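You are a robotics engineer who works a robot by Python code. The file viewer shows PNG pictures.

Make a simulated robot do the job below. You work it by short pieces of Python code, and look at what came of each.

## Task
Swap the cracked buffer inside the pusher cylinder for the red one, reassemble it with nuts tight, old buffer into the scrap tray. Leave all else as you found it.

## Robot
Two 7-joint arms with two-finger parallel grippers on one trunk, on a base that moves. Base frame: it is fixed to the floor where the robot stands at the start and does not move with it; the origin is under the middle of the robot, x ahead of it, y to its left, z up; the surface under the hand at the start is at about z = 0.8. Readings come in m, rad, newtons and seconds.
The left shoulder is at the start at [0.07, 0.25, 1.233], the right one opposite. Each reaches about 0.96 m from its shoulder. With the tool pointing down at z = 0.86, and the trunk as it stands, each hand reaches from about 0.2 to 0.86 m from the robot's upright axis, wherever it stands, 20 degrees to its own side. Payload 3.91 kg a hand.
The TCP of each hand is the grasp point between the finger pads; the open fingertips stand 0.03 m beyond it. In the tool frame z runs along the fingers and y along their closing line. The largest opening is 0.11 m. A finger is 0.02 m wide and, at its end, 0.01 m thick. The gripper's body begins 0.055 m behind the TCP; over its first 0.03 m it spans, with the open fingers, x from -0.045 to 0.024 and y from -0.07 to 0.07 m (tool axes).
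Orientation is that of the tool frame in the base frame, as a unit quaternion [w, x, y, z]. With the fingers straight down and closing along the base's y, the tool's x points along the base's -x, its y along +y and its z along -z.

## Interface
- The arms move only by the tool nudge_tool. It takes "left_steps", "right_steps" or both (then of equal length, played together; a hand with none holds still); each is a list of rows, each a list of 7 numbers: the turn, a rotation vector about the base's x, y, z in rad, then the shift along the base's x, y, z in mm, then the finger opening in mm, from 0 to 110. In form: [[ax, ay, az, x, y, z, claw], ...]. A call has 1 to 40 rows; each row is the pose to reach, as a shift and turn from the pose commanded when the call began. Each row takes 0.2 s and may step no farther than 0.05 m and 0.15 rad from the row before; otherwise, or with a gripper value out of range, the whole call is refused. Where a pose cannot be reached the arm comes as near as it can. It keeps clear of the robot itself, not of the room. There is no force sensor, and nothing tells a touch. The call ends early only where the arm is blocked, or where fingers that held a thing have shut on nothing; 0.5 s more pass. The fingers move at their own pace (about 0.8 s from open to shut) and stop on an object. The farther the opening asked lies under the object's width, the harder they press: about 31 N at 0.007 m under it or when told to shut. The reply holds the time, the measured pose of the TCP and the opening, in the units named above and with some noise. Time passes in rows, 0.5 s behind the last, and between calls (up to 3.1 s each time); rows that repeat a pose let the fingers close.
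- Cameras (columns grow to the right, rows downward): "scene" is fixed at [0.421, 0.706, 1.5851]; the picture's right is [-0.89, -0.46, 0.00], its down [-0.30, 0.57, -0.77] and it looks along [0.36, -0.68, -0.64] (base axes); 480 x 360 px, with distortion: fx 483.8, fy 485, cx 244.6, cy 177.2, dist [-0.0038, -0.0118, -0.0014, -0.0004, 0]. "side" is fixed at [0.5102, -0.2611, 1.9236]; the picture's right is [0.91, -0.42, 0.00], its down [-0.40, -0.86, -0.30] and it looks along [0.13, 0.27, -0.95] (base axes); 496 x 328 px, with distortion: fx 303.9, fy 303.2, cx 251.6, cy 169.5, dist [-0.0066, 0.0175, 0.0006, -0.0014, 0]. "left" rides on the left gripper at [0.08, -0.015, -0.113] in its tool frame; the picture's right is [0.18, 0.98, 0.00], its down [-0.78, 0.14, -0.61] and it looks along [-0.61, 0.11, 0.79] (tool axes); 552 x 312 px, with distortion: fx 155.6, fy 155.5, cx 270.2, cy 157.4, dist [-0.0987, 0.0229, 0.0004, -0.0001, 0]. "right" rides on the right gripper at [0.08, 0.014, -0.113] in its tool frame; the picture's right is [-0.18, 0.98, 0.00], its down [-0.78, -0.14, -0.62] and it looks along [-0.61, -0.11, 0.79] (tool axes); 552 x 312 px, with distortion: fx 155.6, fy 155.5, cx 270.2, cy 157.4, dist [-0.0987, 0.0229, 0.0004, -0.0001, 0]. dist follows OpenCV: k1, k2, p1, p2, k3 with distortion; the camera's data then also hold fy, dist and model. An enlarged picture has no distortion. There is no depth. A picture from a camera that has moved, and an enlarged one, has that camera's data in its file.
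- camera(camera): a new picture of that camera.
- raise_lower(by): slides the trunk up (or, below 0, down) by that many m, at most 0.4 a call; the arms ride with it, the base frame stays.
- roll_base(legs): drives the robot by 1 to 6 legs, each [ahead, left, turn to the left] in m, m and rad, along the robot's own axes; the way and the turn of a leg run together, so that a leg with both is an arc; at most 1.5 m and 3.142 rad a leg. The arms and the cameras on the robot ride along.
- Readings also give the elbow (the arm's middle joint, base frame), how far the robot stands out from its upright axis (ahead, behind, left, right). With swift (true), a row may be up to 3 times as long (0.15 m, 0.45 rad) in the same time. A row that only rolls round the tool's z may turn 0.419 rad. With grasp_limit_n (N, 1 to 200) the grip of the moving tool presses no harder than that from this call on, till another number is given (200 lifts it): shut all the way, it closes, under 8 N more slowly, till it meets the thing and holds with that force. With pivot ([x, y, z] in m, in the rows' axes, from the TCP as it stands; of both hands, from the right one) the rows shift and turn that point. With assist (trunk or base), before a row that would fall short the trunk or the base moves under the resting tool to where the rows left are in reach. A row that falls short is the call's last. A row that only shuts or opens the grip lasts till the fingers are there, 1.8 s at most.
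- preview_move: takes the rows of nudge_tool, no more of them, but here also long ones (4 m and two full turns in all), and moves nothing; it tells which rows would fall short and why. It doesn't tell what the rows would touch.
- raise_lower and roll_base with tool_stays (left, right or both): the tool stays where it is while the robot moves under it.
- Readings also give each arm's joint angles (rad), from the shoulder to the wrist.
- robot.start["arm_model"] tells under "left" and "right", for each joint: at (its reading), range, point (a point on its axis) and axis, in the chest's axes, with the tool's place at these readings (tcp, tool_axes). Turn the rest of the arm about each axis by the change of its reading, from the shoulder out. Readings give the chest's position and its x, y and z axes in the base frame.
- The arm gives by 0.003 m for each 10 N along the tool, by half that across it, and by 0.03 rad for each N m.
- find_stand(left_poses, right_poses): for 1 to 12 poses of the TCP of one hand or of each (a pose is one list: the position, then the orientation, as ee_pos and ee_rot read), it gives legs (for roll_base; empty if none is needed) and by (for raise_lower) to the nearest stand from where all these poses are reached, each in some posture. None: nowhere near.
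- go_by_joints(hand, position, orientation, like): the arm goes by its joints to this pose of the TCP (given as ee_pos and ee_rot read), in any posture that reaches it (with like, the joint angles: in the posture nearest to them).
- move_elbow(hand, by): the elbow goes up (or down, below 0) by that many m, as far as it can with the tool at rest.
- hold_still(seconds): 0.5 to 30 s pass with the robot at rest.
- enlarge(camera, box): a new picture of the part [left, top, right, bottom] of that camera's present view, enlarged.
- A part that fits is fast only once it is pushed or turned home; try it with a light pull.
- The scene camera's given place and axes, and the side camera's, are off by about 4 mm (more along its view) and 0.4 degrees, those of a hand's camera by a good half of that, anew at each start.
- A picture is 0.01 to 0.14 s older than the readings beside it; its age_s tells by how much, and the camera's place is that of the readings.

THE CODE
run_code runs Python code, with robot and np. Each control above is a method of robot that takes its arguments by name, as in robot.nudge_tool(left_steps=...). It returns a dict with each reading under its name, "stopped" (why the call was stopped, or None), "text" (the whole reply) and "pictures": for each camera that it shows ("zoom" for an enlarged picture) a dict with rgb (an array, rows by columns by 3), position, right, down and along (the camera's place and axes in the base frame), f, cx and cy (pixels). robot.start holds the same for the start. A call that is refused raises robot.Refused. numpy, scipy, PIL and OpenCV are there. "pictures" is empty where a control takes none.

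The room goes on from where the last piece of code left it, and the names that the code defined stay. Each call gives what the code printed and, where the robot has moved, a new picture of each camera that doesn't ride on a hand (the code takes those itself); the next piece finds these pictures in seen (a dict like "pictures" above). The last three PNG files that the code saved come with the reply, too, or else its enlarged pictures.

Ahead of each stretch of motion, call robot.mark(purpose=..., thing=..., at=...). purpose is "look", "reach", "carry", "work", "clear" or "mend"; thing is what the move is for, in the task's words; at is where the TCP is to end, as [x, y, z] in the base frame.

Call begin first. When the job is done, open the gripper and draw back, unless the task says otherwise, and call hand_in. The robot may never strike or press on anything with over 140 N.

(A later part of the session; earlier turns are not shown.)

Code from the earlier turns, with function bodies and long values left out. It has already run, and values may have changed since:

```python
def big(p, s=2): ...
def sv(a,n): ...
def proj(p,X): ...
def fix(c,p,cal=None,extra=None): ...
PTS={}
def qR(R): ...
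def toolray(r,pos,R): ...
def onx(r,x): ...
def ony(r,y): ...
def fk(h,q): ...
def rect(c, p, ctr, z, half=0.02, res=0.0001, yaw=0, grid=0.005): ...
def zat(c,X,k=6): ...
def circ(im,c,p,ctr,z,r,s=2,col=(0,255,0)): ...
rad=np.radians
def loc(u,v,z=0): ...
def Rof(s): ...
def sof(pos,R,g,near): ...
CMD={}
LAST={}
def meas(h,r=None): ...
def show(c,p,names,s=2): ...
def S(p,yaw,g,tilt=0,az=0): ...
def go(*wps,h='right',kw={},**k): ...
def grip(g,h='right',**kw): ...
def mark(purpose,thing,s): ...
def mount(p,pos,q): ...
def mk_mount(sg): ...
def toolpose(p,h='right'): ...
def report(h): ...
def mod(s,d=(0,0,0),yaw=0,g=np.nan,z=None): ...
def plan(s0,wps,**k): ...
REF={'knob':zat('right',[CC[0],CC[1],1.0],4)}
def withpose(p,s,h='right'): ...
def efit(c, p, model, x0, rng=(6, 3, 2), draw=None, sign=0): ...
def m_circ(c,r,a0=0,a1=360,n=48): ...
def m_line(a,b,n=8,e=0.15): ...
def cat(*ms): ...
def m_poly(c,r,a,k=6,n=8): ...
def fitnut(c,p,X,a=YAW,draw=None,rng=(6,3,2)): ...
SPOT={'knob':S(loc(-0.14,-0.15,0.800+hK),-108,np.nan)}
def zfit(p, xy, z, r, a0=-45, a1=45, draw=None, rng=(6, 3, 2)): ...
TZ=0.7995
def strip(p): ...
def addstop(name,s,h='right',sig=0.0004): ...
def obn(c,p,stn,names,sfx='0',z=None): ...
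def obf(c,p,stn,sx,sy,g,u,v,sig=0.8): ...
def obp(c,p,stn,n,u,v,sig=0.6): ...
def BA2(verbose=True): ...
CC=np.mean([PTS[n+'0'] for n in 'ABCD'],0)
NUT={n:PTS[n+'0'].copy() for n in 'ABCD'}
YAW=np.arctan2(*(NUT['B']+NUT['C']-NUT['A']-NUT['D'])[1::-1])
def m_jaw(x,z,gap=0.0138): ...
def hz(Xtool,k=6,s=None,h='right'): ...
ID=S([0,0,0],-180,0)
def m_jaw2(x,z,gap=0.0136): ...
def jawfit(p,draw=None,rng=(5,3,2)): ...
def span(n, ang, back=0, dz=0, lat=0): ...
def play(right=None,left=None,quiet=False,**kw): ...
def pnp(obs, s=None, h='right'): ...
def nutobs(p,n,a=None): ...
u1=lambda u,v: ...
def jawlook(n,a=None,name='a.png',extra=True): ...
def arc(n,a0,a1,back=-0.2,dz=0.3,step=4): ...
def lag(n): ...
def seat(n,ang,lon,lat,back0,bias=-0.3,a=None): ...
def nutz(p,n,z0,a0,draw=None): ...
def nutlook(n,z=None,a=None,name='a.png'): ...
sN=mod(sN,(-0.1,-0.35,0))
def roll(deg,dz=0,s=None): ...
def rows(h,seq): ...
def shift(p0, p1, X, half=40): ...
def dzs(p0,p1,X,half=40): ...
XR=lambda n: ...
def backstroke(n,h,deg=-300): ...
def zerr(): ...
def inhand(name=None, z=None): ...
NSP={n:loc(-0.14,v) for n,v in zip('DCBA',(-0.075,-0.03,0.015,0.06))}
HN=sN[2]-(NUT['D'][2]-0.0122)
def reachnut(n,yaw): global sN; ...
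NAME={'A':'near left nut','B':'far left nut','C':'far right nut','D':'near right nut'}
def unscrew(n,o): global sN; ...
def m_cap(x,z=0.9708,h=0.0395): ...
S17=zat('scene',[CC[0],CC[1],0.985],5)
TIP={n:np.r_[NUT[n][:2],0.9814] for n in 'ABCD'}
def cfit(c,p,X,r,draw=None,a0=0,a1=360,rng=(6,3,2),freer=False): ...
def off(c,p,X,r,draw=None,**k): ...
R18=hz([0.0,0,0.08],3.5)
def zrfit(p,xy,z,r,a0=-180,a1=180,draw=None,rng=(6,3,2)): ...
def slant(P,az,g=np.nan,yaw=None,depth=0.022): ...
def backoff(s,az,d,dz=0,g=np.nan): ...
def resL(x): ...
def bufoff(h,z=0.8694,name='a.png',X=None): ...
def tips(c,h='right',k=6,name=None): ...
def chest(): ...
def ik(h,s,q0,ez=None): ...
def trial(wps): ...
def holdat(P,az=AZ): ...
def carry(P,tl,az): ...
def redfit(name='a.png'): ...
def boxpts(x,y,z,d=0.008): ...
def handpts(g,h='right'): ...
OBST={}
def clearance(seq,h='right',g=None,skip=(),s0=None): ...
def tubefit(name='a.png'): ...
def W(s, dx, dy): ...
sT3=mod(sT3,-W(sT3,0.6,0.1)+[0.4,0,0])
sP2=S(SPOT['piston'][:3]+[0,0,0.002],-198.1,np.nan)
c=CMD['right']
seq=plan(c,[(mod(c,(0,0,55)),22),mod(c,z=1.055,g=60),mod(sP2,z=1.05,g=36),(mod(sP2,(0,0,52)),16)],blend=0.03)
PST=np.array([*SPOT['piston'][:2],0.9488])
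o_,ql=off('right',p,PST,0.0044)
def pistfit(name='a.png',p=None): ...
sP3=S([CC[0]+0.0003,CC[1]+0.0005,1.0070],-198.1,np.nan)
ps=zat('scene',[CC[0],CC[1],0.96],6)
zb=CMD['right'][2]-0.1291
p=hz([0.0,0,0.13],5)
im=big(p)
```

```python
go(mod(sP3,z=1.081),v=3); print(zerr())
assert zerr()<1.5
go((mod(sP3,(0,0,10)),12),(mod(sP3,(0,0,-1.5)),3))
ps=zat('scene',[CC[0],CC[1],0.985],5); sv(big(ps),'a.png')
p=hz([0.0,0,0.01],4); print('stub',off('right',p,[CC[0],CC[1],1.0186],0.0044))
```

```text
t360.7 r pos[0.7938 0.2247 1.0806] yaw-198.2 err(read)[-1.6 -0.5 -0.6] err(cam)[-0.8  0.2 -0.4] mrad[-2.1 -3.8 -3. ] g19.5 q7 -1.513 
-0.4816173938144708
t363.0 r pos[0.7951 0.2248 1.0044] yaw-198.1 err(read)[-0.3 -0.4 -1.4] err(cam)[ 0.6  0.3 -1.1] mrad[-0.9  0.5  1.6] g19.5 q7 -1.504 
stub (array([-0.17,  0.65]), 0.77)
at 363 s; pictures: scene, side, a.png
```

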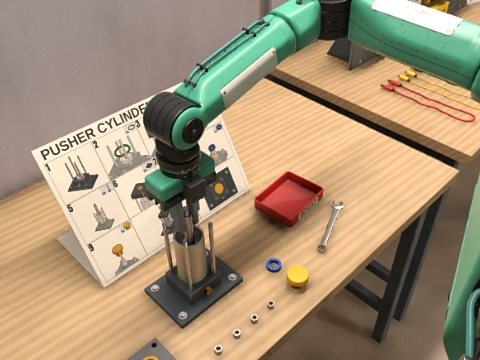

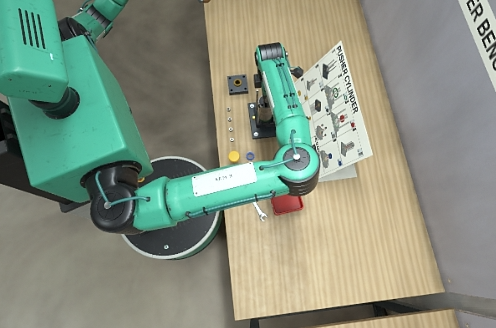

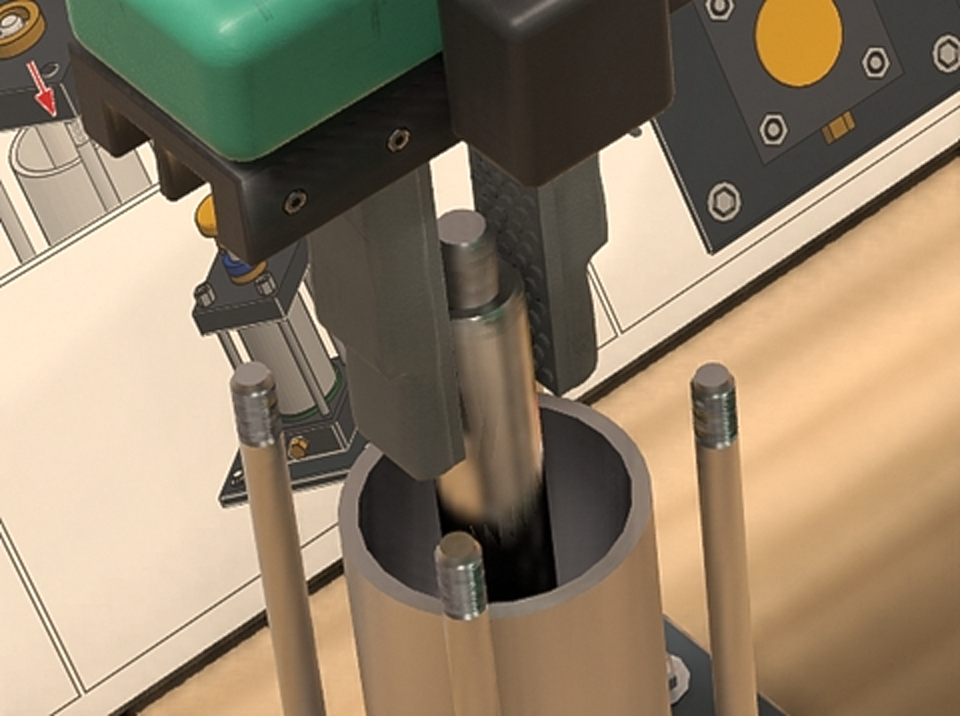

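```python
mark('clear','piston',mod(sP3,(0,0,60)))
grip(34)
OBST['piston']=(*CC[:2],0.01,1.019)
pd=zat('side',[*SPOT['cap'][:2],0.82],6); x,ql=efit('side',pd,lambda x:cat(m_cap(x,0.8212),m_circ([x[0],x[1],0.8294],0.016)),[*SPOT['cap'][:2],YAW]); print('cap by side',(x[:2]-SPOT['cap'][:2])*1000,np.degrees(x[2]),ql)
sC2=S([*SPOT['cap'][:2],0.8335],-198.1,np.nan)
c=CMD['right']
seq=plan(c,[(mod(c,(0,0,45)),22),mod(c,z=1.09,g=50),mod(sC2,z=1.06,g=98),(mod(sC2,(0,0,36)),25)],blend=0.04); print(clearance(seq))
mark('reach','cap',sC2)
play(right=seq); print(LAST['r']['right_elbow'])
p=hz([0.02,0,0.045],2.5); im=big(p)
x,ql=efit('right',p,lambda x:cat(m_cap(x,0.8212),m_circ([x[0],x[1],0.8294],0.016)),[*SPOT['cap'][:2],YAW],draw=im); print('cap by hand',(x[:2]-SPOT['cap'][:2])*1000,np.degrees(x[2]),ql); sv(im,'a.png')
```

```text
t363.6 r pos[0.7952 0.2238 1.0054] yaw-198.0 err(read)[-1.4  0.7  0.1] err(cam)[ 0.6 -0.7 -0.1] mrad[1.1 0.2 0.3] g33.7 q7 -1.504 
cap by side [-0.5428  0.6111] -18.173722057510872 0.77
{'rodA': (15, 'fingers'), 'rodB': (15, 'fingers'), 'rodC': (15, 'fingers'), 'rodD': (15, 'fingers'), 'tube': (27, 'fingers'), 'piston': (6, 'fingers'), 'cap': (10, 'fingers')}
t367.5 r pos[0.7614 0.4138 0.8674] yaw-198.2 err(read)[-0.8 -0.2 -1.6] err(cam)[-0.2  0.2 -2.1] mrad[-1.2  1.3  1. ] g96.7 q7 -1.438 
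[0.6747, 0.0701, 1.188]
cap by hand [-0.7398  1.4413] -17.99363554294121 0.41
at 367 s; pictures: scene, side, a.png
```

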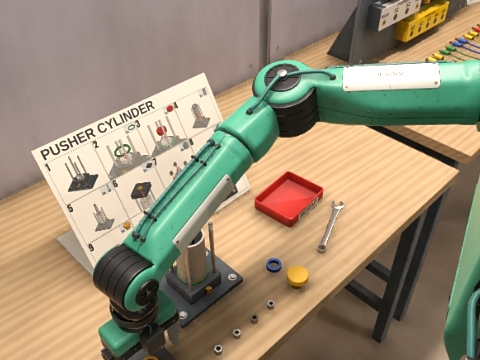

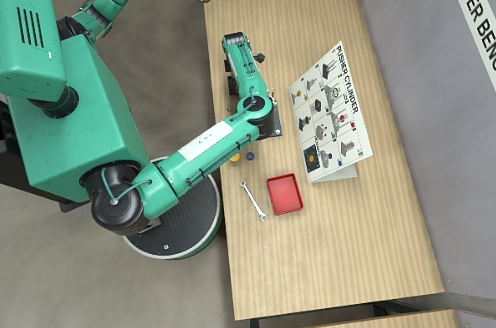

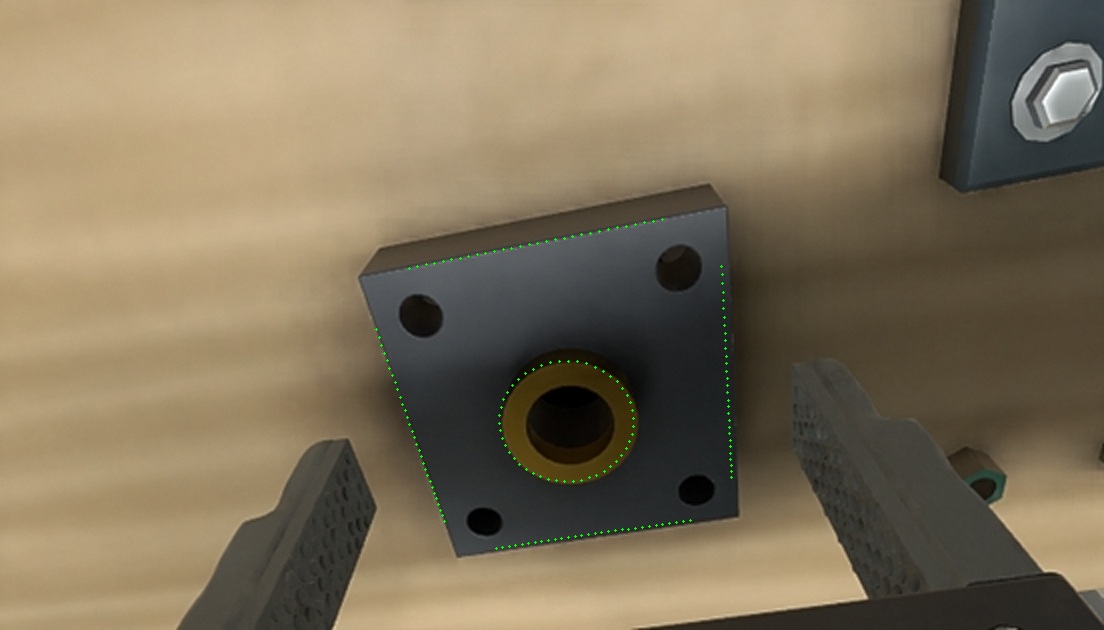

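```python
sC2=mod(sC2,(-0.3,0.6,0))
go((mod(sC2,(0,0,8)),12),(sC2,4))
def capfit(name='a.png'):
    p=withpose(hz([0.02,0,0.015],2.5),ID); im=big(p); best=None
    mdl=lambda x:cat(m_circ([x[0],x[1],x[2]+0.0082],0.016),m_poly([x[0],x[1],x[2]],0.0398*2**.5,x[3]+np.pi/4,k=4,n=20))
    for dz in (0,1.5,-1.5):
        r=efit('right',p,mdl,[0,0,-0.0116+dz/1000,0],rng=(5,3,2))
        if best is None or r[1]>best[1]: best=r
    x,ql=efit('right',p,mdl,best[0],rng=(2,),draw=im); print('cap in hand',np.round(x*1000,2),ql); sv(im,name); return x,ql
x,ql=capfit(); assert ql>0.5 and np.linalg.norm(x[:2])<0.003
grip(0); xc,ql=capfit()
sC3=S([CC[0],CC[1],0.9708-xc[2]+0.001],-198.1-np.degrees(xc[3]),np.nan); sC3=mod(sC3,-W(sC3,xc[0]*1000,xc[1]*1000)+[0.2,0,0])
mark('carry','cap: back onto the rods',sC3)
seq=plan(CMD['right'],[(mod(sC2,(0,0,20)),14),mod(sC2,z=1.085),mod(sC3,z=1.085),(mod(sC3,z=1.058),10),(mod(sC3,z=1.042),4)],blend=0.025); print(clearance(seq,g=80))
play(right=seq); xc,ql=capfit()
ps=zat('scene',[CC[0],CC[1],1.01],5); im=big(ps); zt=CMD['right'][2]+xc[2]
d=fix('scene',ps)['position'][:2]-CC[:2]; d/=np.linalg.norm(d)
x,ql=efit('scene',ps,lambda x:m_cap([CC[0]+x[0]*d[1],CC[1]-x[0]*d[0],x[2]],x[1]),[0,zt-0.001,YAW],draw=im); print('scene: side',x[0]*1000,'dz',(x[1]-zt)*1000,np.degrees(x[2]),ql); sv(im,'b.png')
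p=hz([0.03,0,0.05],2.5); im=big(p); print([off('right',p,TIP[n],0.003,im) for n in 'BC'],'seal',off('right',p,[CC[0],CC[1],0.8494],0.0309,im,a0=-80,a1=25))
for n in ('boltB','boltC'): print(n,(proj(fix('right',p),PTS[n])+.5)*2-.5)
sv(im,'a.png'); sv(big(zat('left',[CC[0],CC[1],1.0],6)),'c.png')
```

```text
t368.8 r pos[0.7609 0.4154 0.8327] yaw-198.1 err(read)[-0.8 -0.  -0.7] err(cam)[-0.4  1.2 -0.8] mrad[0.6 3.3 1.5] g96.7 q7 -1.459 
cap in hand [  0.38  -1.19 -11.34   0.  ] 0.98
t369.8 r pos[0.763  0.4154 0.8334] yaw-198.1 err(read)[-0.7  0.1 -0.8] err(cam)[ 1.7  1.3 -0.1] mrad[ 0.5 -2.8  4.2] g79.6 q7 -1.461 
cap in hand [ -0.27   0.08 -11.2    2.04] 0.96
{'piston': (30, 'fingers'), 'cap': (0, 'fingers')}
t374.1 r pos[0.7951 0.222  1.0416] yaw-198.1 err(read)[-0.7 -0.7 -0.8] err(cam)[ 0.4 -1.8 -0.4] mrad[ 1.9 -2.2  3. ] g79.6 q7 -1.511 
cap in hand [ -0.24   0.04 -11.13   3.04] 0.87
scene: side -0.23256966585393019 dz -0.018274755967162548 -18.121818166105434 0.47
[(array([-1.89,  1.06]), 0.17), (array([ 0.72, -1.61]), 0.17)] seal (array([-2.2 ,  2.71]), 0.71)
boltB [[414.3636 193.6549]]
boltC [[721.9799 129.2297]]
at 374 s; pictures: scene, side, b.png, a.png, c.png
```

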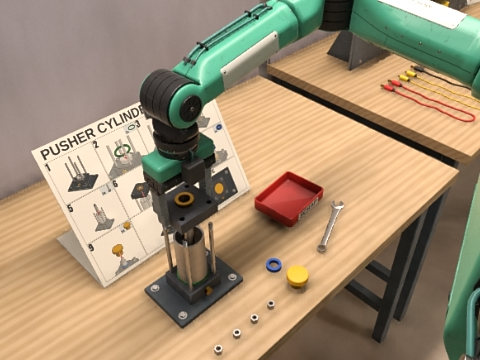

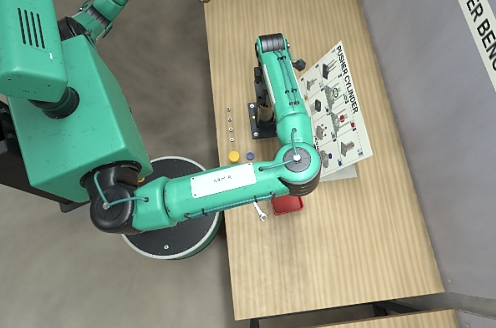

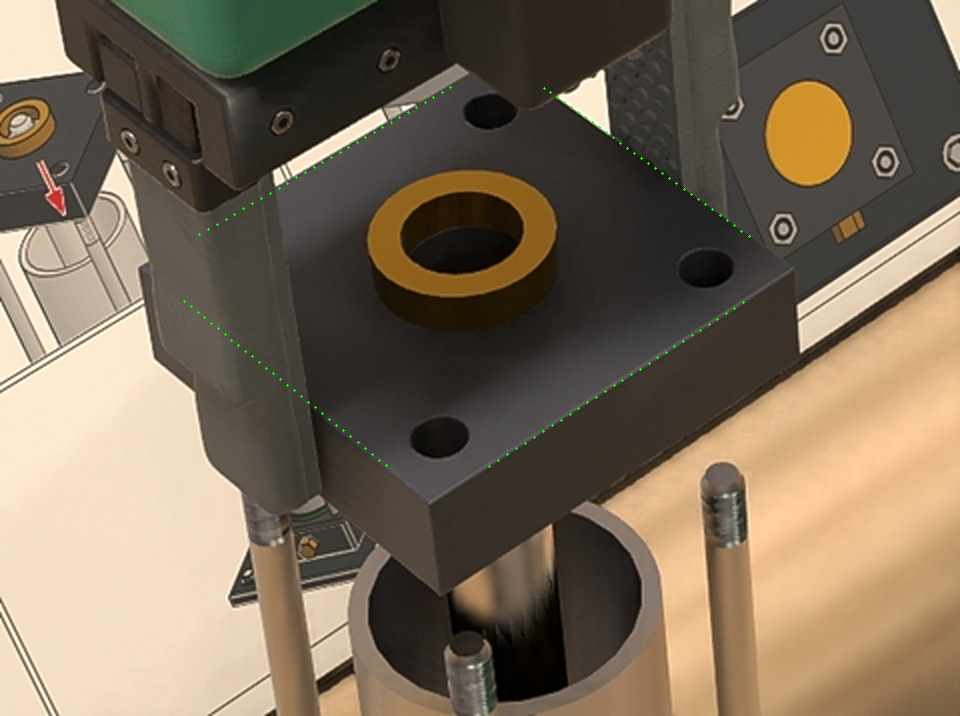

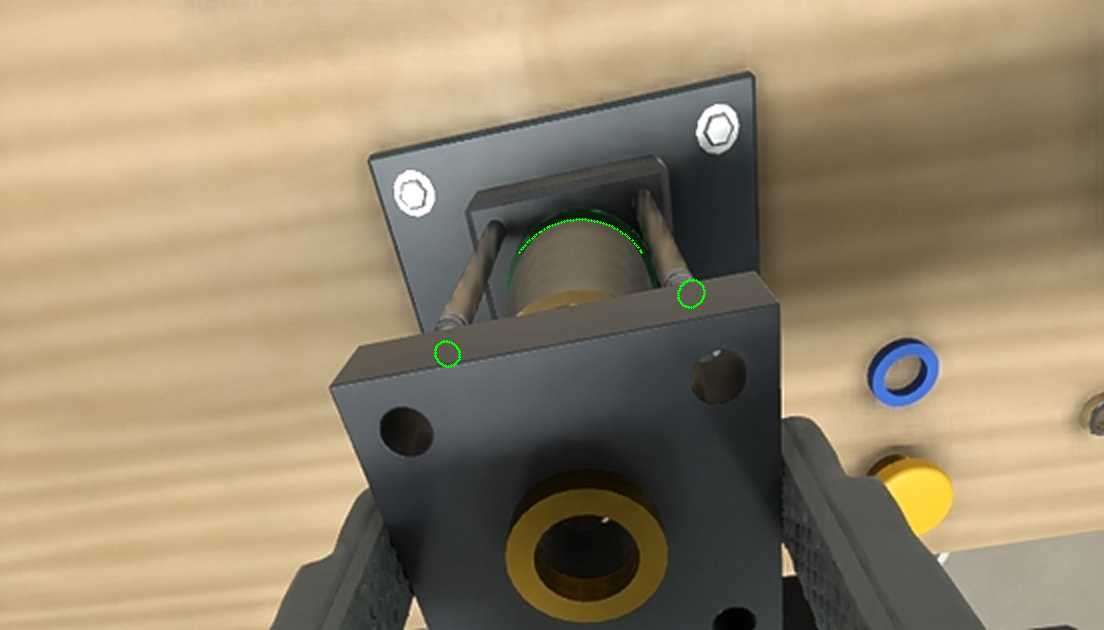

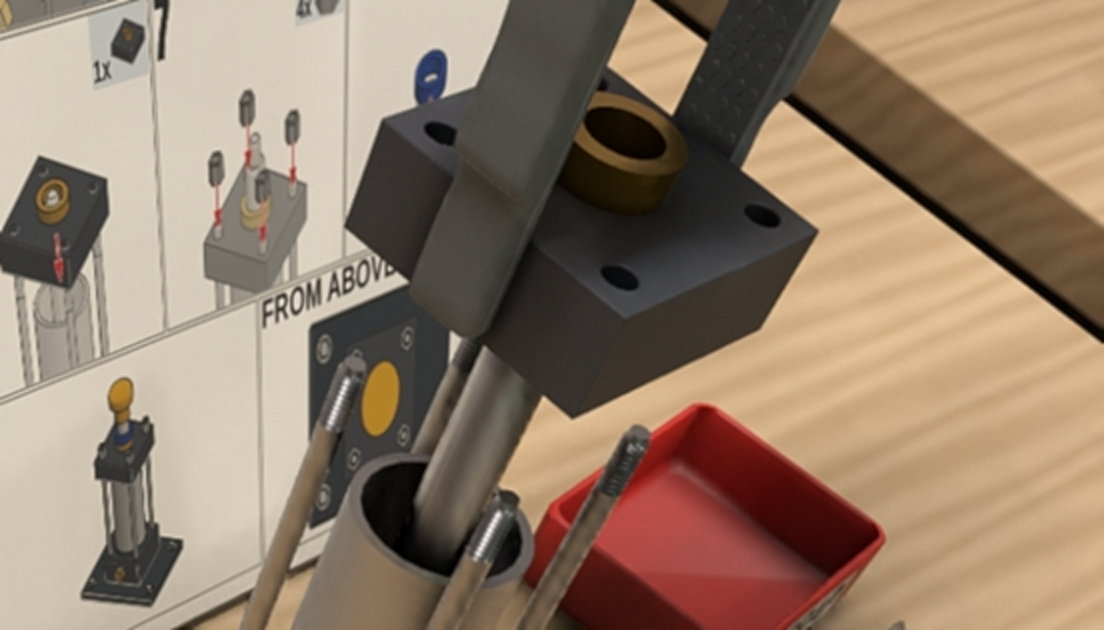

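```python
sC3=mod(sC3,(0,0.6,0))
go(mod(sC3,z=1.0315),v=3); assert zerr()<1.5
go((mod(sC3,z=1.019),6),(mod(sC3,z=1.009),2.5)); xc,ql=capfit(); assert zerr()<1.5 and ql>0.6
go((mod(sC3,(0,0,5)),6),(mod(sC3,(0,0,-3.5)),3)); xc,ql=capfit()
ps=zat('scene',[CC[0],CC[1],0.98],5); im=big(ps)
x,ql=efit('scene',ps,lambda x:m_cap([CC[0]+x[0]*d[1],CC[1]-x[0]*d[0],x[2]],x[1]),[0,0.9708,YAW],draw=im); print('scene: side',x[0]*1000,'dz',(x[1]-0.9708)*1000,np.degrees(x[2]),ql); sv(im,'b.png')
```

```text
t375.4 r pos[0.7947 0.2242 1.0306] yaw-198.1 err(read)[-1.2 -0.4 -2.5] err(cam)[ 0.  -0.2 -0.9] mrad[ 2.8 -0.6  4.5] g79.6 q7 -1.51 
t377.0 r pos[0.7951 0.2254 1.0074] yaw-198.1 err(read)[-0.2 -0.2 -1.2] err(cam)[ 0.4  1.  -1.6] mrad[ 1.9 -1.1  5.5] g79.6 q7 -1.508 
cap in hand [ -0.29   0.07 -11.19   1.84] 0.91
t378.7 r pos[0.7952 0.2236 0.9814] yaw-198.1 err(read)[-1.7 -0.   1.7] err(cam)[ 0.5 -0.8  1.9] mrad[ 2.5 -0.6  3.7] g79.6 q7 -1.508 
cap in hand [ -0.27   0.09 -11.16   2.53] 0.75
scene: side 0.11480719407787945 dz 0.2348092942399127 -18.13056908631003 0.45
at 379 s; pictures: scene, side, a.png, b.png
```

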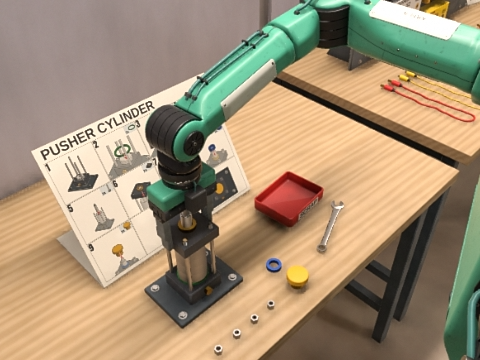

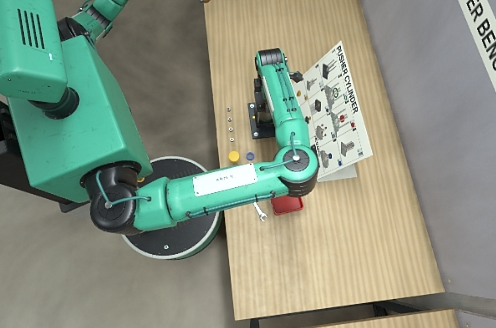

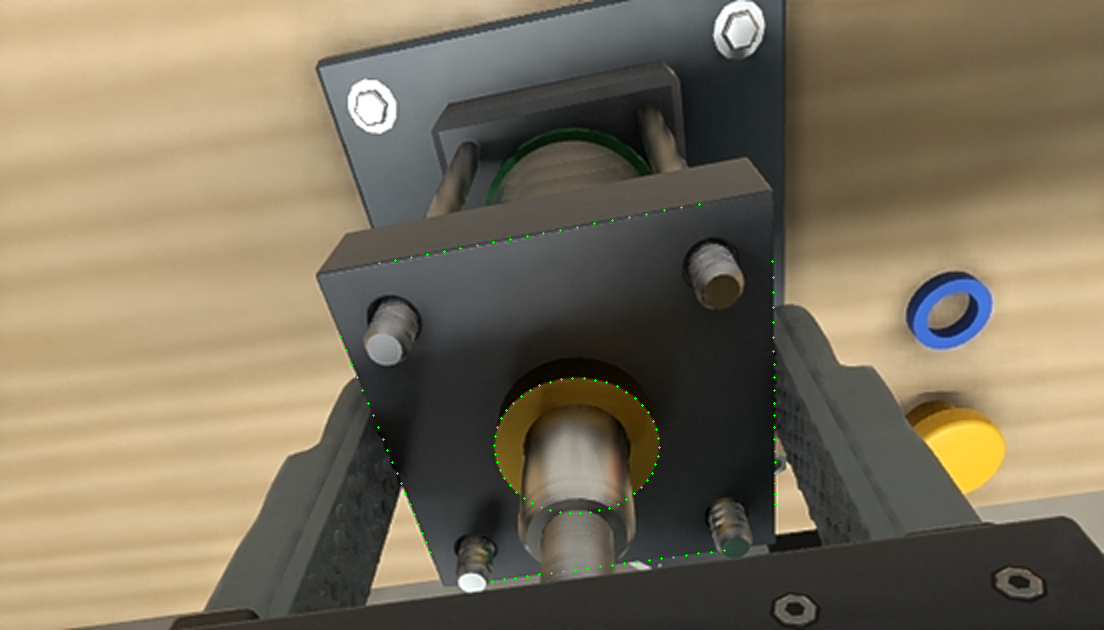

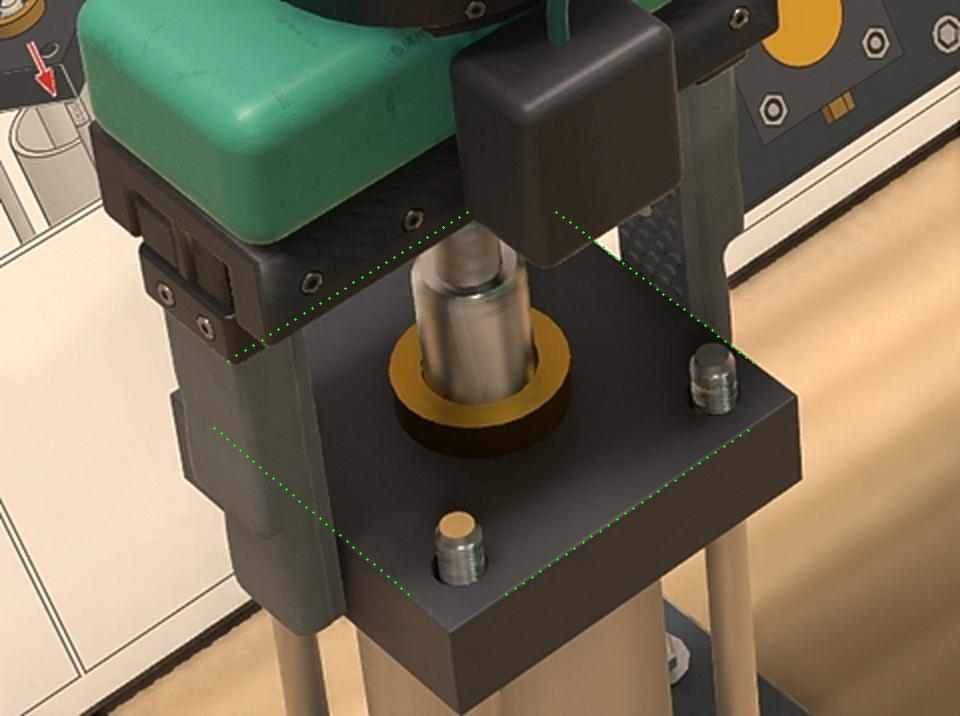

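```python
mark('clear','cap',mod(sC3,(0,0,70)))
play(right=[mod(sC3,(0,0,-1),g=0),mod(sC3,(0,0,-1),g=92)])
del OBST['cap']
for i,(u,v) in enumerate([(a,b) for a in(-.03,0,.03) for b in(-.03,0,.03)]): OBST['cap%d'%i]=(*loc(u,v)[:2],0.0142,0.971)
NT={}
for n in 'ABCD':
    X=np.r_[NSP[n][:2],0.8118]; ps=zat('scene',X,6); x,ql=fitnut('scene',ps,X,a=rad(-78)); NT[n]=(np.r_[x[:2],0.8118],np.degrees(x[2])); print(n,(x[:2]-X[:2])*1000,np.degrees(x[2]),ql)
def picknut(n,lift):
    X,a=NT[n]; s=S([X[0],X[1],TZ+HN+0.0006],a-60,np.nan); c=CMD['right']
    mark('reach',NAME[n]+' on the bench',s)
    top=mod(c,z=lift); over=mod(s,z=1.03,g=24)
    seq=plan(c,[(mod(c,(0,0,min(40,(lift-c[2])*500))),18),top,over,(mod(s,(0,0,18)),28)],blend=0.03); cl=clearance(seq); print(cl)
    assert all(v[0]>=1 for v in cl.values())
    play(right=seq)
    p=hz([0.005,0,0.04],5); im=big(p); x,ql=fitnut('right',p,X,a=rad(a),draw=im); o=(x[:2]-X[:2])*1000; print('nut on bench',np.round(o,2),round(np.degrees(x[2])-a,1),ql); sv(im,'a.png')
    assert ql>0.5 and np.linalg.norm(o)<3
    s=mod(s,(o[0]*0.6,o[1]*0.6,0)); go(s,v=5)
    xi=inhand('a.png'); assert np.linalg.norm(xi)<0.003
    grip(0); assert LAST['right'][6]>11
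    return inhand('a.png')
def bringnut(n,xi):
    global sN
    sN=S([NUT[n][0],NUT[n][1],1.0048],-135,np.nan); s=mod(sN,-W(sN,xi[0]*1000,xi[1]*1000-0.1)); c=CMD['right']
    mark('carry',NAME[n]+': onto its tie rod',mod(s,(0,0,4.6)))
    zt=1.075 if n in 'BC' else 1.06
    go((mod(c,(0,0,20)),14),mod(c,z=zt),mod(s,z=zt),(mod(s,(0,0,31)),7),blend=0.03)
    xi=inhand()
    p=hz([0.005,0,0.04],6); im=big(p); o,ql=off('right',p,TIP[n],0.003,im); print('tip',o,ql); sv(im,'a.png')
    return s,o,ql
xi=picknut('D',1.075)
s,o,ql=bringnut('D',xi)
sv(big(zat('scene',TIP['D']+[0,0,.01],6)),'b.png'); sv(big(zat('left',TIP['D']+[0,0,.01],6)),'c.png')
```

```text
t379.4 r pos[0.7947 0.2228 0.9813] yaw-198.1 err(read)[-0.9 -1.3 -2.7] err(cam)[-0.  -1.6 -0.7] mrad[2.8 0.  5. ] g91.6 q7 -1.508 
A [0.3743 1.7545] -78.0676589282282 1.0
B [0.3703 1.3299] -77.72630212230179 1.0
C [0.0745 1.1884] -77.76480774458585 1.0
D [0.0527 1.4352] -77.31979705927652 1.0
{'rodA': (22, 'fingers'), 'rodB': (22, 'fingers'), 'rodC': (21, 'fingers'), 'rodD': (21, 'fingers'), 'tube': (17, 'fingers'), 'piston': (19, 'body'), 'cap0': (11, 'fingers'), 'cap1': (12, 'camera'), 'cap2': (12, 'fingers'), 'cap3': (1, 'fingers'), 'cap5': (2, 'fingers'), 'cap6': (11, 'fingers'), 'cap8': (11, 'fingers')}
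t383.4 r pos[0.6375 0.1984 0.8511] yaw-137.0 err(read)[-1.1  0.4 -1.1] err(cam)[-0.5  0.8 -0.6] mrad[ 5.2 -1.2 -0.6] g25.7 q7 -2.15 
nut on bench [-0.3  -1.19] -0.7 0.98
t384.6 r pos[0.6394 0.1975 0.8335] yaw-137.2 err(read)[-1.5  0.5 -0.4] err(cam)[ 1.7  0.6 -0.2] mrad[ 2.4 -1.2 -1.5] g25.7 q7 -2.152 
nut in hand [-0.37  0.07] 0.96
t385.2 r pos[0.6376 0.198  0.8323] yaw-137.3 err(read)[-2.2  1.  -0.9] err(cam)[-0.2  1.1 -1.5] mrad[ 1.1 -1.6  0.1] g12.4 q7 -2.15 
nut in hand [0.08 0.05] 0.8
t388.5 r pos[0.7584 0.2053 1.0347] yaw-135.2 err(read)[ 0.4 -1.2 -3.3] err(cam)[ 0.8 -0.2 -1.1] mrad[-2.9  0.7  1.9] g12.4 q7 -2.524 
nut in hand [0.11 0.04] 0.8
tip [-0.82 -0.71] 0.65
at 388 s; pictures: scene, side, a.png, b.png, c.png
```

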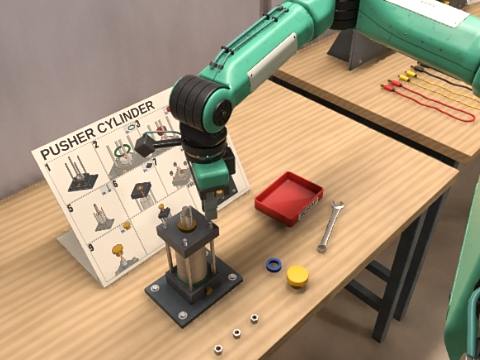

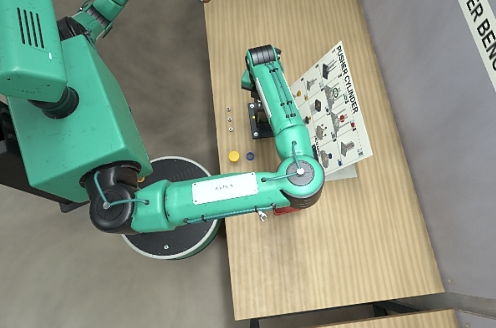

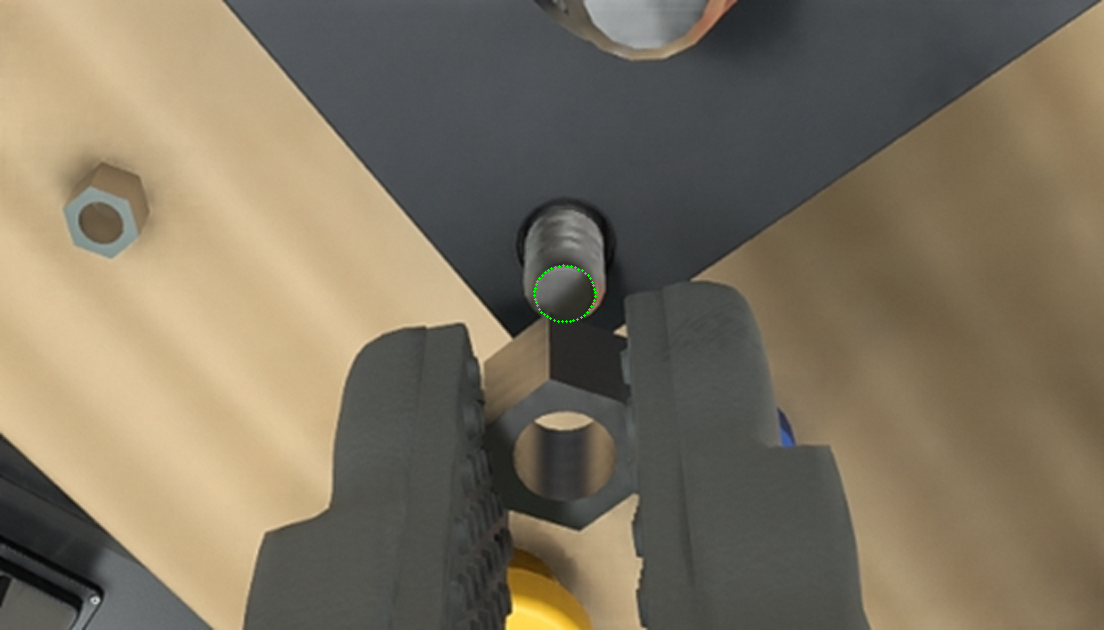

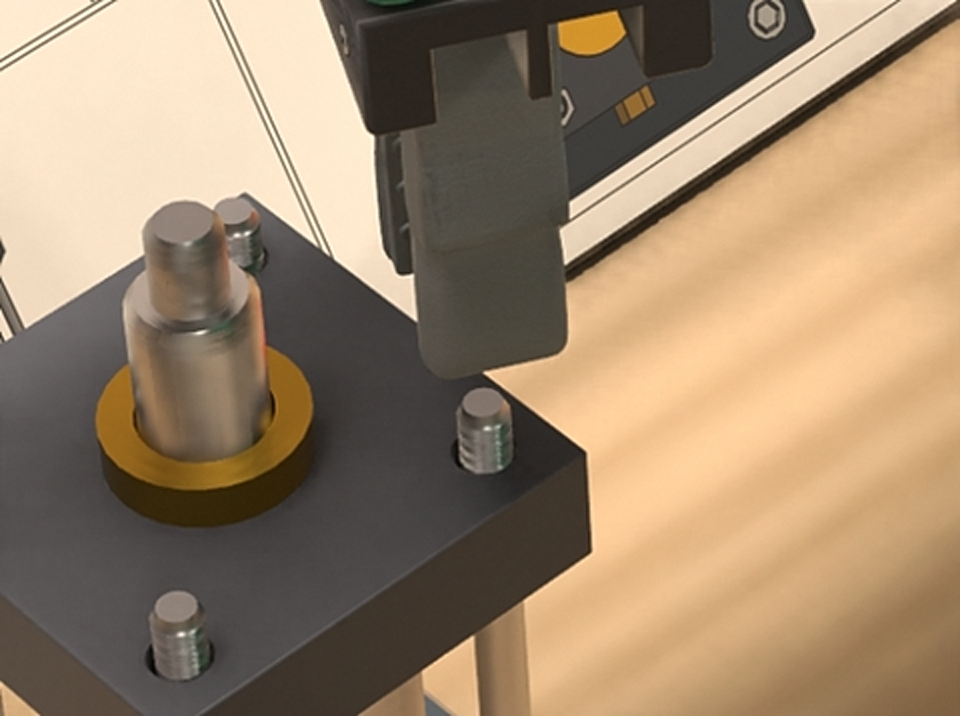

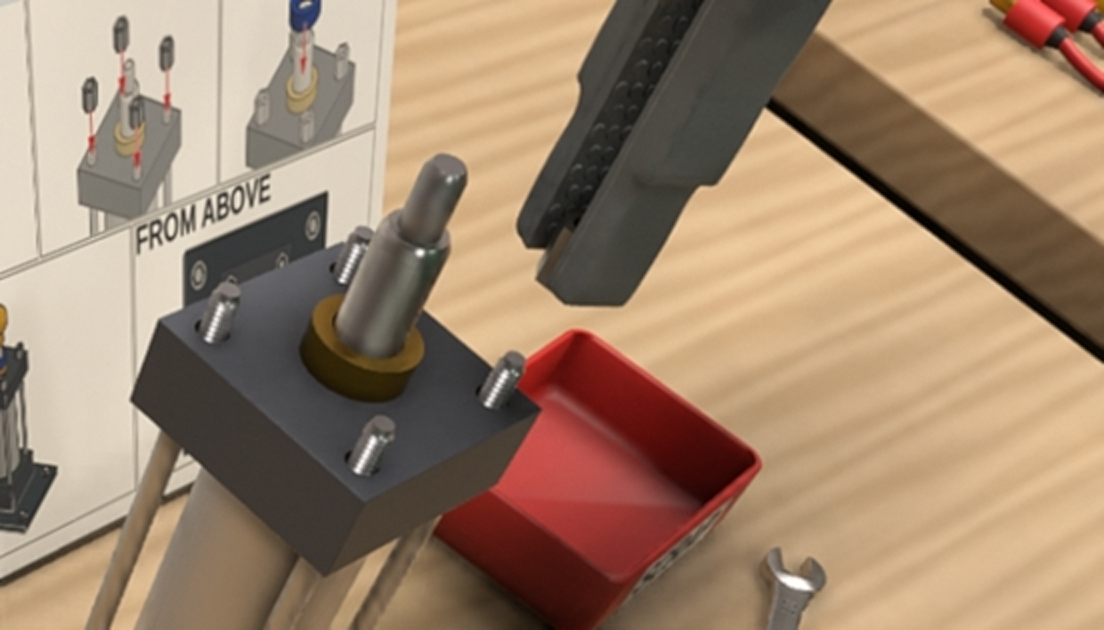

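```python
def fingerfit(name=None):
    s=CMD['right']; g=LAST['r']['right_gripper_width']; ps=zat('scene',s[:3]-[0,0,.02],6); im=big(ps)
    a=s[3]+np.pi; ex=np.array([np.cos(a),np.sin(a),0]); ey=np.array([-np.sin(a),np.cos(a),0]); ez=np.array([0,0,1.])
    if (fix('scene',ps)['position']-s[:3])@ey<0: ey=-ey
    def mdl(x):
        o=s[:3]+ex*x[0]+ez*x[1]; y=g/2+0.0009
        return cat(*[m_line(o+k*x[2]*ex+ey*(y+.0055)-ez*.004,o+k*x[2]*ex+ey*(y+.0055)-ez*.026,14,0) for k in(1,-1)],m_line(o+.006*ex+ey*(y+.0092)-ez*.029,o-.006*ex+ey*(y+.0092)-ez*.029,10,0))
    x,ql=efit('scene',ps,mdl,[0,-0.001,0.0102],draw=im); print('finger: x',round(x[0]*1000,2),'z',round(x[1]*1000,2),'w',round(x[2]*1000,2),ql)
    if name: sv(im,name)
    return x*1000,ql
xf,ql=fingerfit('a.png')
```

```text
finger: x 0.4 z -2.73 w 10.87 0.79
at 388 s; pictures: a.png
```

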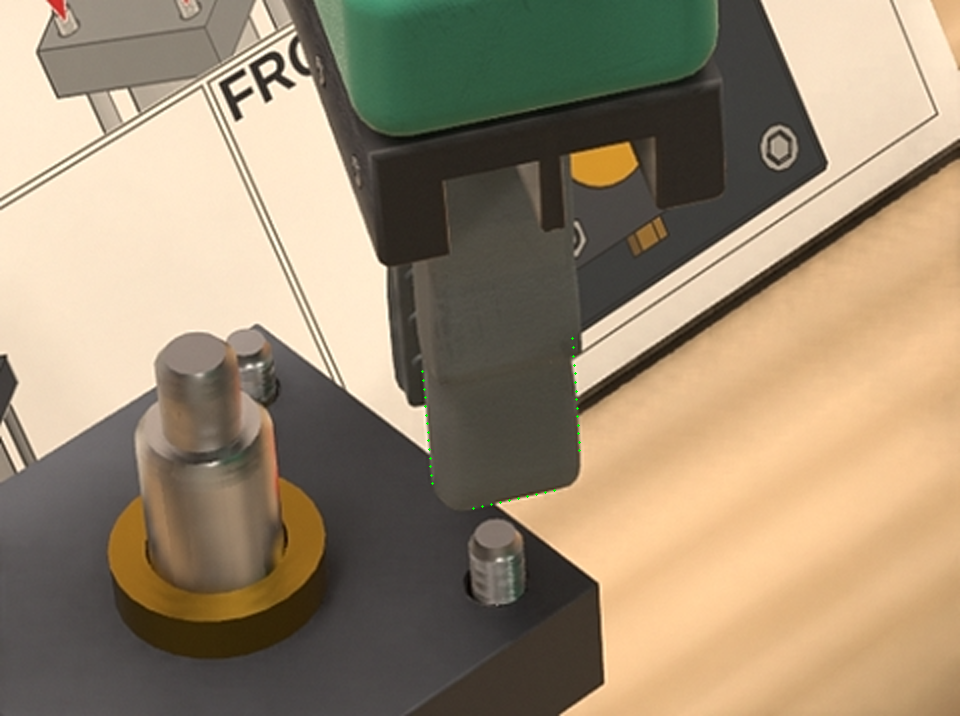

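```python
def startnut(n,s,o):
    a=s[3]+np.pi; ex=np.array([np.cos(a),np.sin(a)]); ox=o@ex; o2=0.55*ox*ex+0.8*(o-ox*ex)
    s=mod(s,(o2[0],o2[1],0))
    go((mod(s,(0,0,15)),6),(mod(s,(0,0,7)),2.5))
    xi=inhand()
    if zerr()>1.0: raise RuntimeError('nut may rest on the tip')
    mark('work',NAME[n]+': screw it on',s)
    play(right=[mod(s,(0,0,5),g=0),mod(s,(0,0,3.2),g=0)]+roll(-300,-1.0,mod(s,(0,0,3.2),g=0)))
    inhand('a.png')
    return s
H0={'A':0.04,'B':0.03,'C':-0.04,'D':0.01}
def height(n,H,a=45,name=None):
    p=zat('scene',NUT[n],6); z=nutz(p,n,NUT[n][2]+H/1000,a); print('  height',float(z[0]),'ang',float(z[1]),'side',float(z[2]),'q',z[3],'expected',round(H,2))
    if name: sv(big(p),name)
    return z
s=startnut('D',s,o)
z=height('D',3.6,name='b.png')
```

```text
t390.2 r pos[0.7571 0.2052 1.0108] yaw-135.1 err(read)[-1.6  0.1 -1.2] err(cam)[-0.1  0.1 -1. ] mrad[-1.2  1.1  3. ] g12.4 q7 -2.519 
nut in hand [0.09 0.03] 0.83
t393.7 r pos[0.7577 0.2048 1.0079] yaw-435.3 err(read)[ 1.1 -0.2  1.5] err(cam)[ 0.6 -0.3  0.9] mrad[-4.9 -1.7  1.4] g12.4 q7 2.71 
nut in hand [0.17 0.05] 0.76
  height 3.86 ang 45.4 side 0.05 q 0.56 expected 3.6
at 394 s; pictures: scene, side, a.png, b.png
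```

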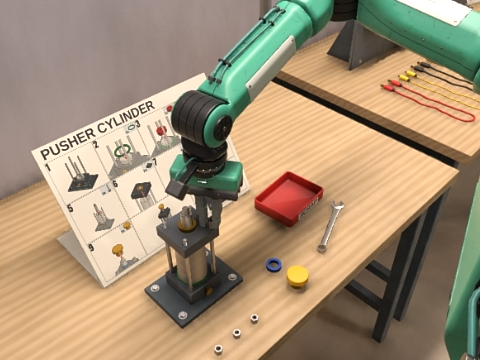

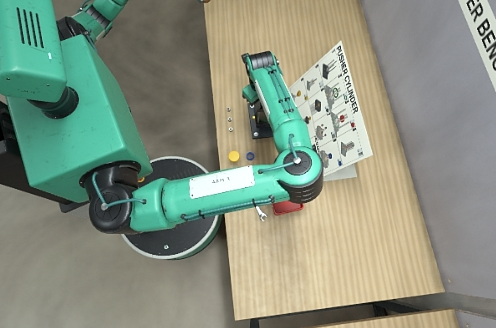

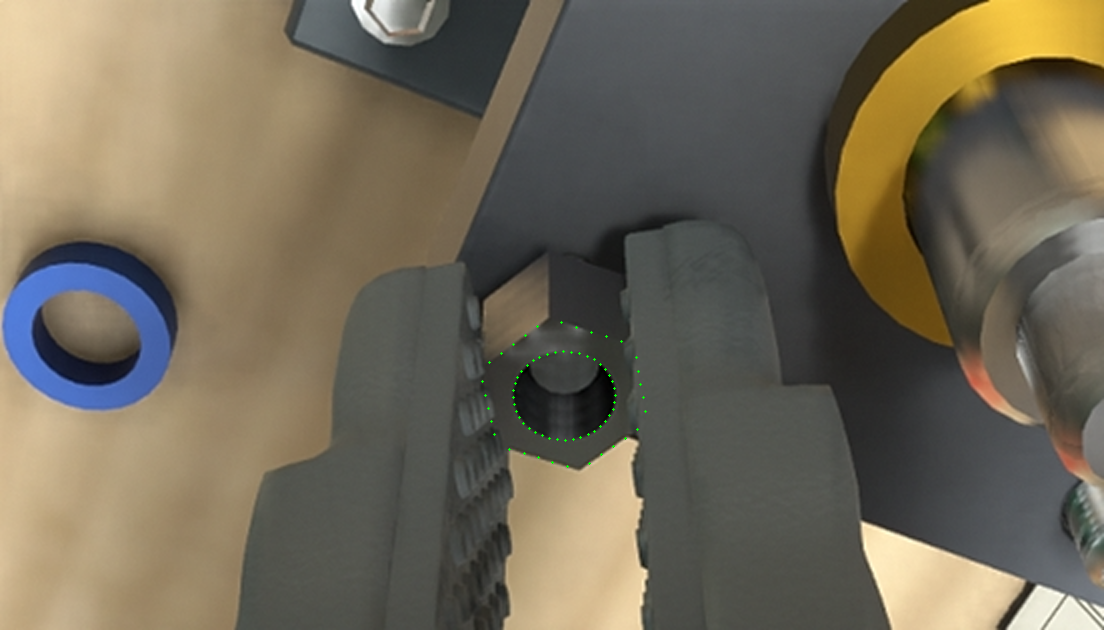

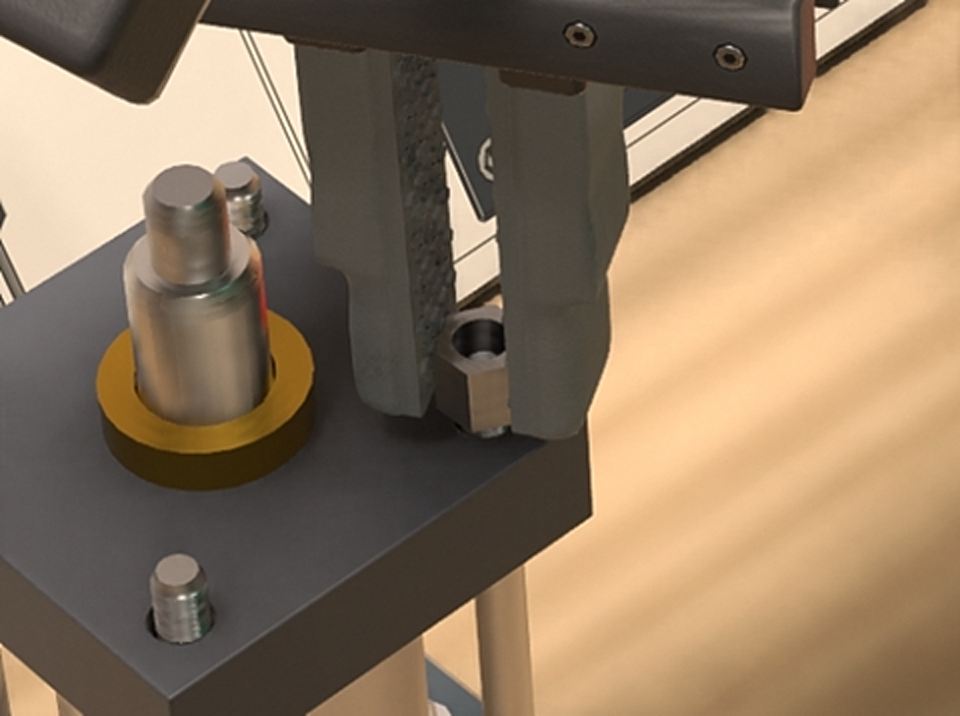

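```python
def rundown(n,H,k):
    hs=[]
    for i in range(k+1):
        grip(19.5,quiet=True)
        z=height(n,H)
        if z[3]>0.5 and abs(z[0]-H)<0.45: hs.append(z[0]+1.0417*i)
        elif z[3]>0.7: raise RuntimeError('nut did not follow')
        if hs: H=np.median(hs)-1.0417*i
        c=CMD['right']; s0=mod(sN,z=c[2],g=19.5); s0[3]=c[3]
        play(right=([s0] if i==0 else [])+roll(300,(sN[2]-c[2])*1000+H,s0),quiet=True)
        grip(0,quiet=True)
        if i==k: break
        play(right=roll(-300,-1.2),quiet=True); H-=1.0417
    print('left to go',round(H-H0[n],2),'mm =',round((H-H0[n]+0.06)*288),'deg'); return H
H=rundown('D',3.86,3)
```

```text
height 3.91 ang 45.2 side 0.04 q 0.92 expected 3.86
  height 2.89 ang 44.7 side 0.06 q 0.79 expected 2.87
  height 1.83 ang 45.2 side 0.07 q 0.79 expected 1.84
  height 0.8 ang 45.7 side 0.05 q 0.83 expected 0.79
left to go 0.78 mm = 243 deg
at 422 s; pictures: scene, side, 1050_zoom.png, 1058_zoom.png, 1066_zoom.png
```

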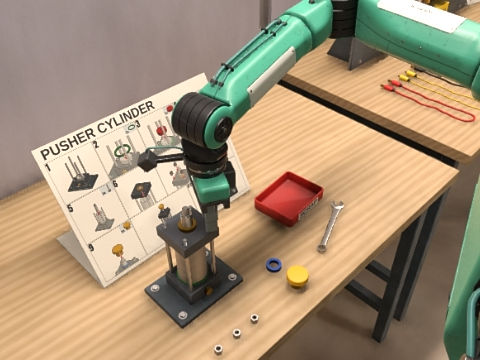

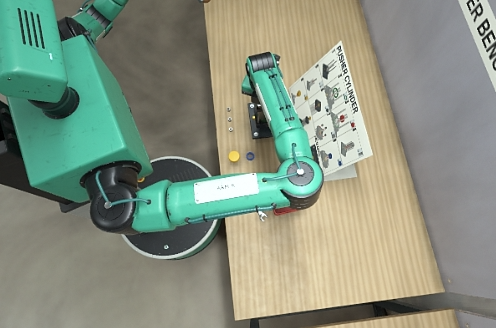

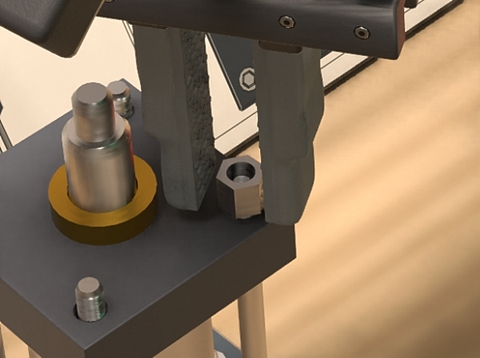

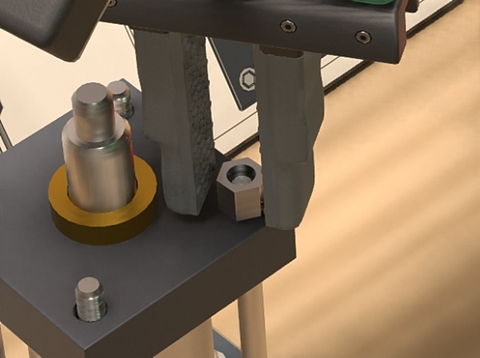

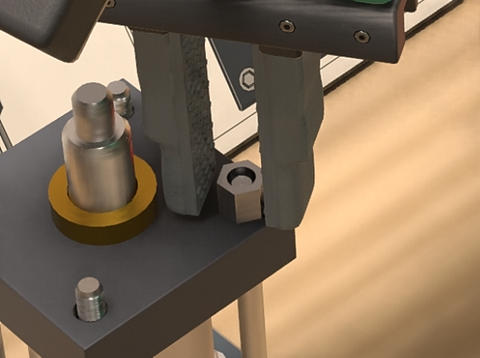

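```python
def nutang():
    p=withpose(hz([0.005,0,0.025],6),ID); best=None
    mdl=lambda x:cat(m_circ([x[0],x[1],-0.0214],0.0043,n=20),m_poly([x[0],x[1],-0.0214],0.0075,x[2],n=8))
    for dx in (0,1,-1):
        for a in (0,0.15):
            r=efit('right',p,mdl,[dx/1000,0,a],rng=(4,2))
            if best is None or r[1]>best[1]: best=r
    im=big(p); x,ql=efit('right',p,mdl,best[0],rng=(2,),draw=im); sv(im,'a.png'); print('  nut lags by',round(np.degrees(x[2]),1),'q',ql); return np.degrees(x[2])
nutang(); print(LAST['r']['right_gripper_width'])
play(right=roll(-205,-0.7)); a=nutang()
for i in range(5):
    if a>3.5 or LAST['right'][6]>12.9: break
    play(right=roll(-12)); a=nutang()
```

```text
nut lags by 0.3 q 0.79
0.0121
t424.0 r pos[0.7574 0.2042 1.0047] yaw-340.1 err(read)[-0.1 -1.3 -1.1] err(cam)[-0.3 -1.2 -0.2] mrad[-2.5 -7.   3.4] g12.1 q7 1.061 
  nut lags by 0.4 q 0.75
t424.5 r pos[0.7553 0.204  1.0032] yaw-352.2 err(read)[-0.2 -1.2 -1.1] err(cam)[-2.4 -1.5 -1.6] mrad[-3.1 -6.8  1. ] g12.1 q7 1.271 
  nut lags by 0.6 q 0.75
t425.1 r pos[0.7578 0.2053 1.0048] yaw-364.1 err(read)[-0.2 -1.2 -1.1] err(cam)[ 0.1 -0.1 -0.1] mrad[-2.5 -3.7 -1.3] g12.1 q7 1.478 
  nut lags by 0.3 q 0.76
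t425.6 r pos[0.7568 0.2052 1.0038] yaw-376.0 err(read)[-0.2 -1.  -1.2] err(cam)[-0.9 -0.2 -1.1] mrad[ 0.4 -3.6 -0.3] g12.1 q7 1.684 
  nut lags by 0.9 q 0.72
t426.2 r pos[0.7572 0.2061 1.0044] yaw-387.9 err(read)[-0.1 -0.9 -1.2] err(cam)[-0.5  0.7 -0.5] mrad[ 0.9 -4.3  2.4] g12.1 q7 1.894 
  nut lags by 0.8 q 0.72
t426.8 r pos[0.7565 0.2053 1.0037] yaw-399.9 err(read)[ 0.  -0.9 -1.3] err(cam)[-1.2 -0.1 -1.2] mrad[ 2.  -5.   4.1] g12.1 q7 2.1 
  nut lags by 0.6 q 0.74
at 427 s; pictures: scene, side, a.png
```

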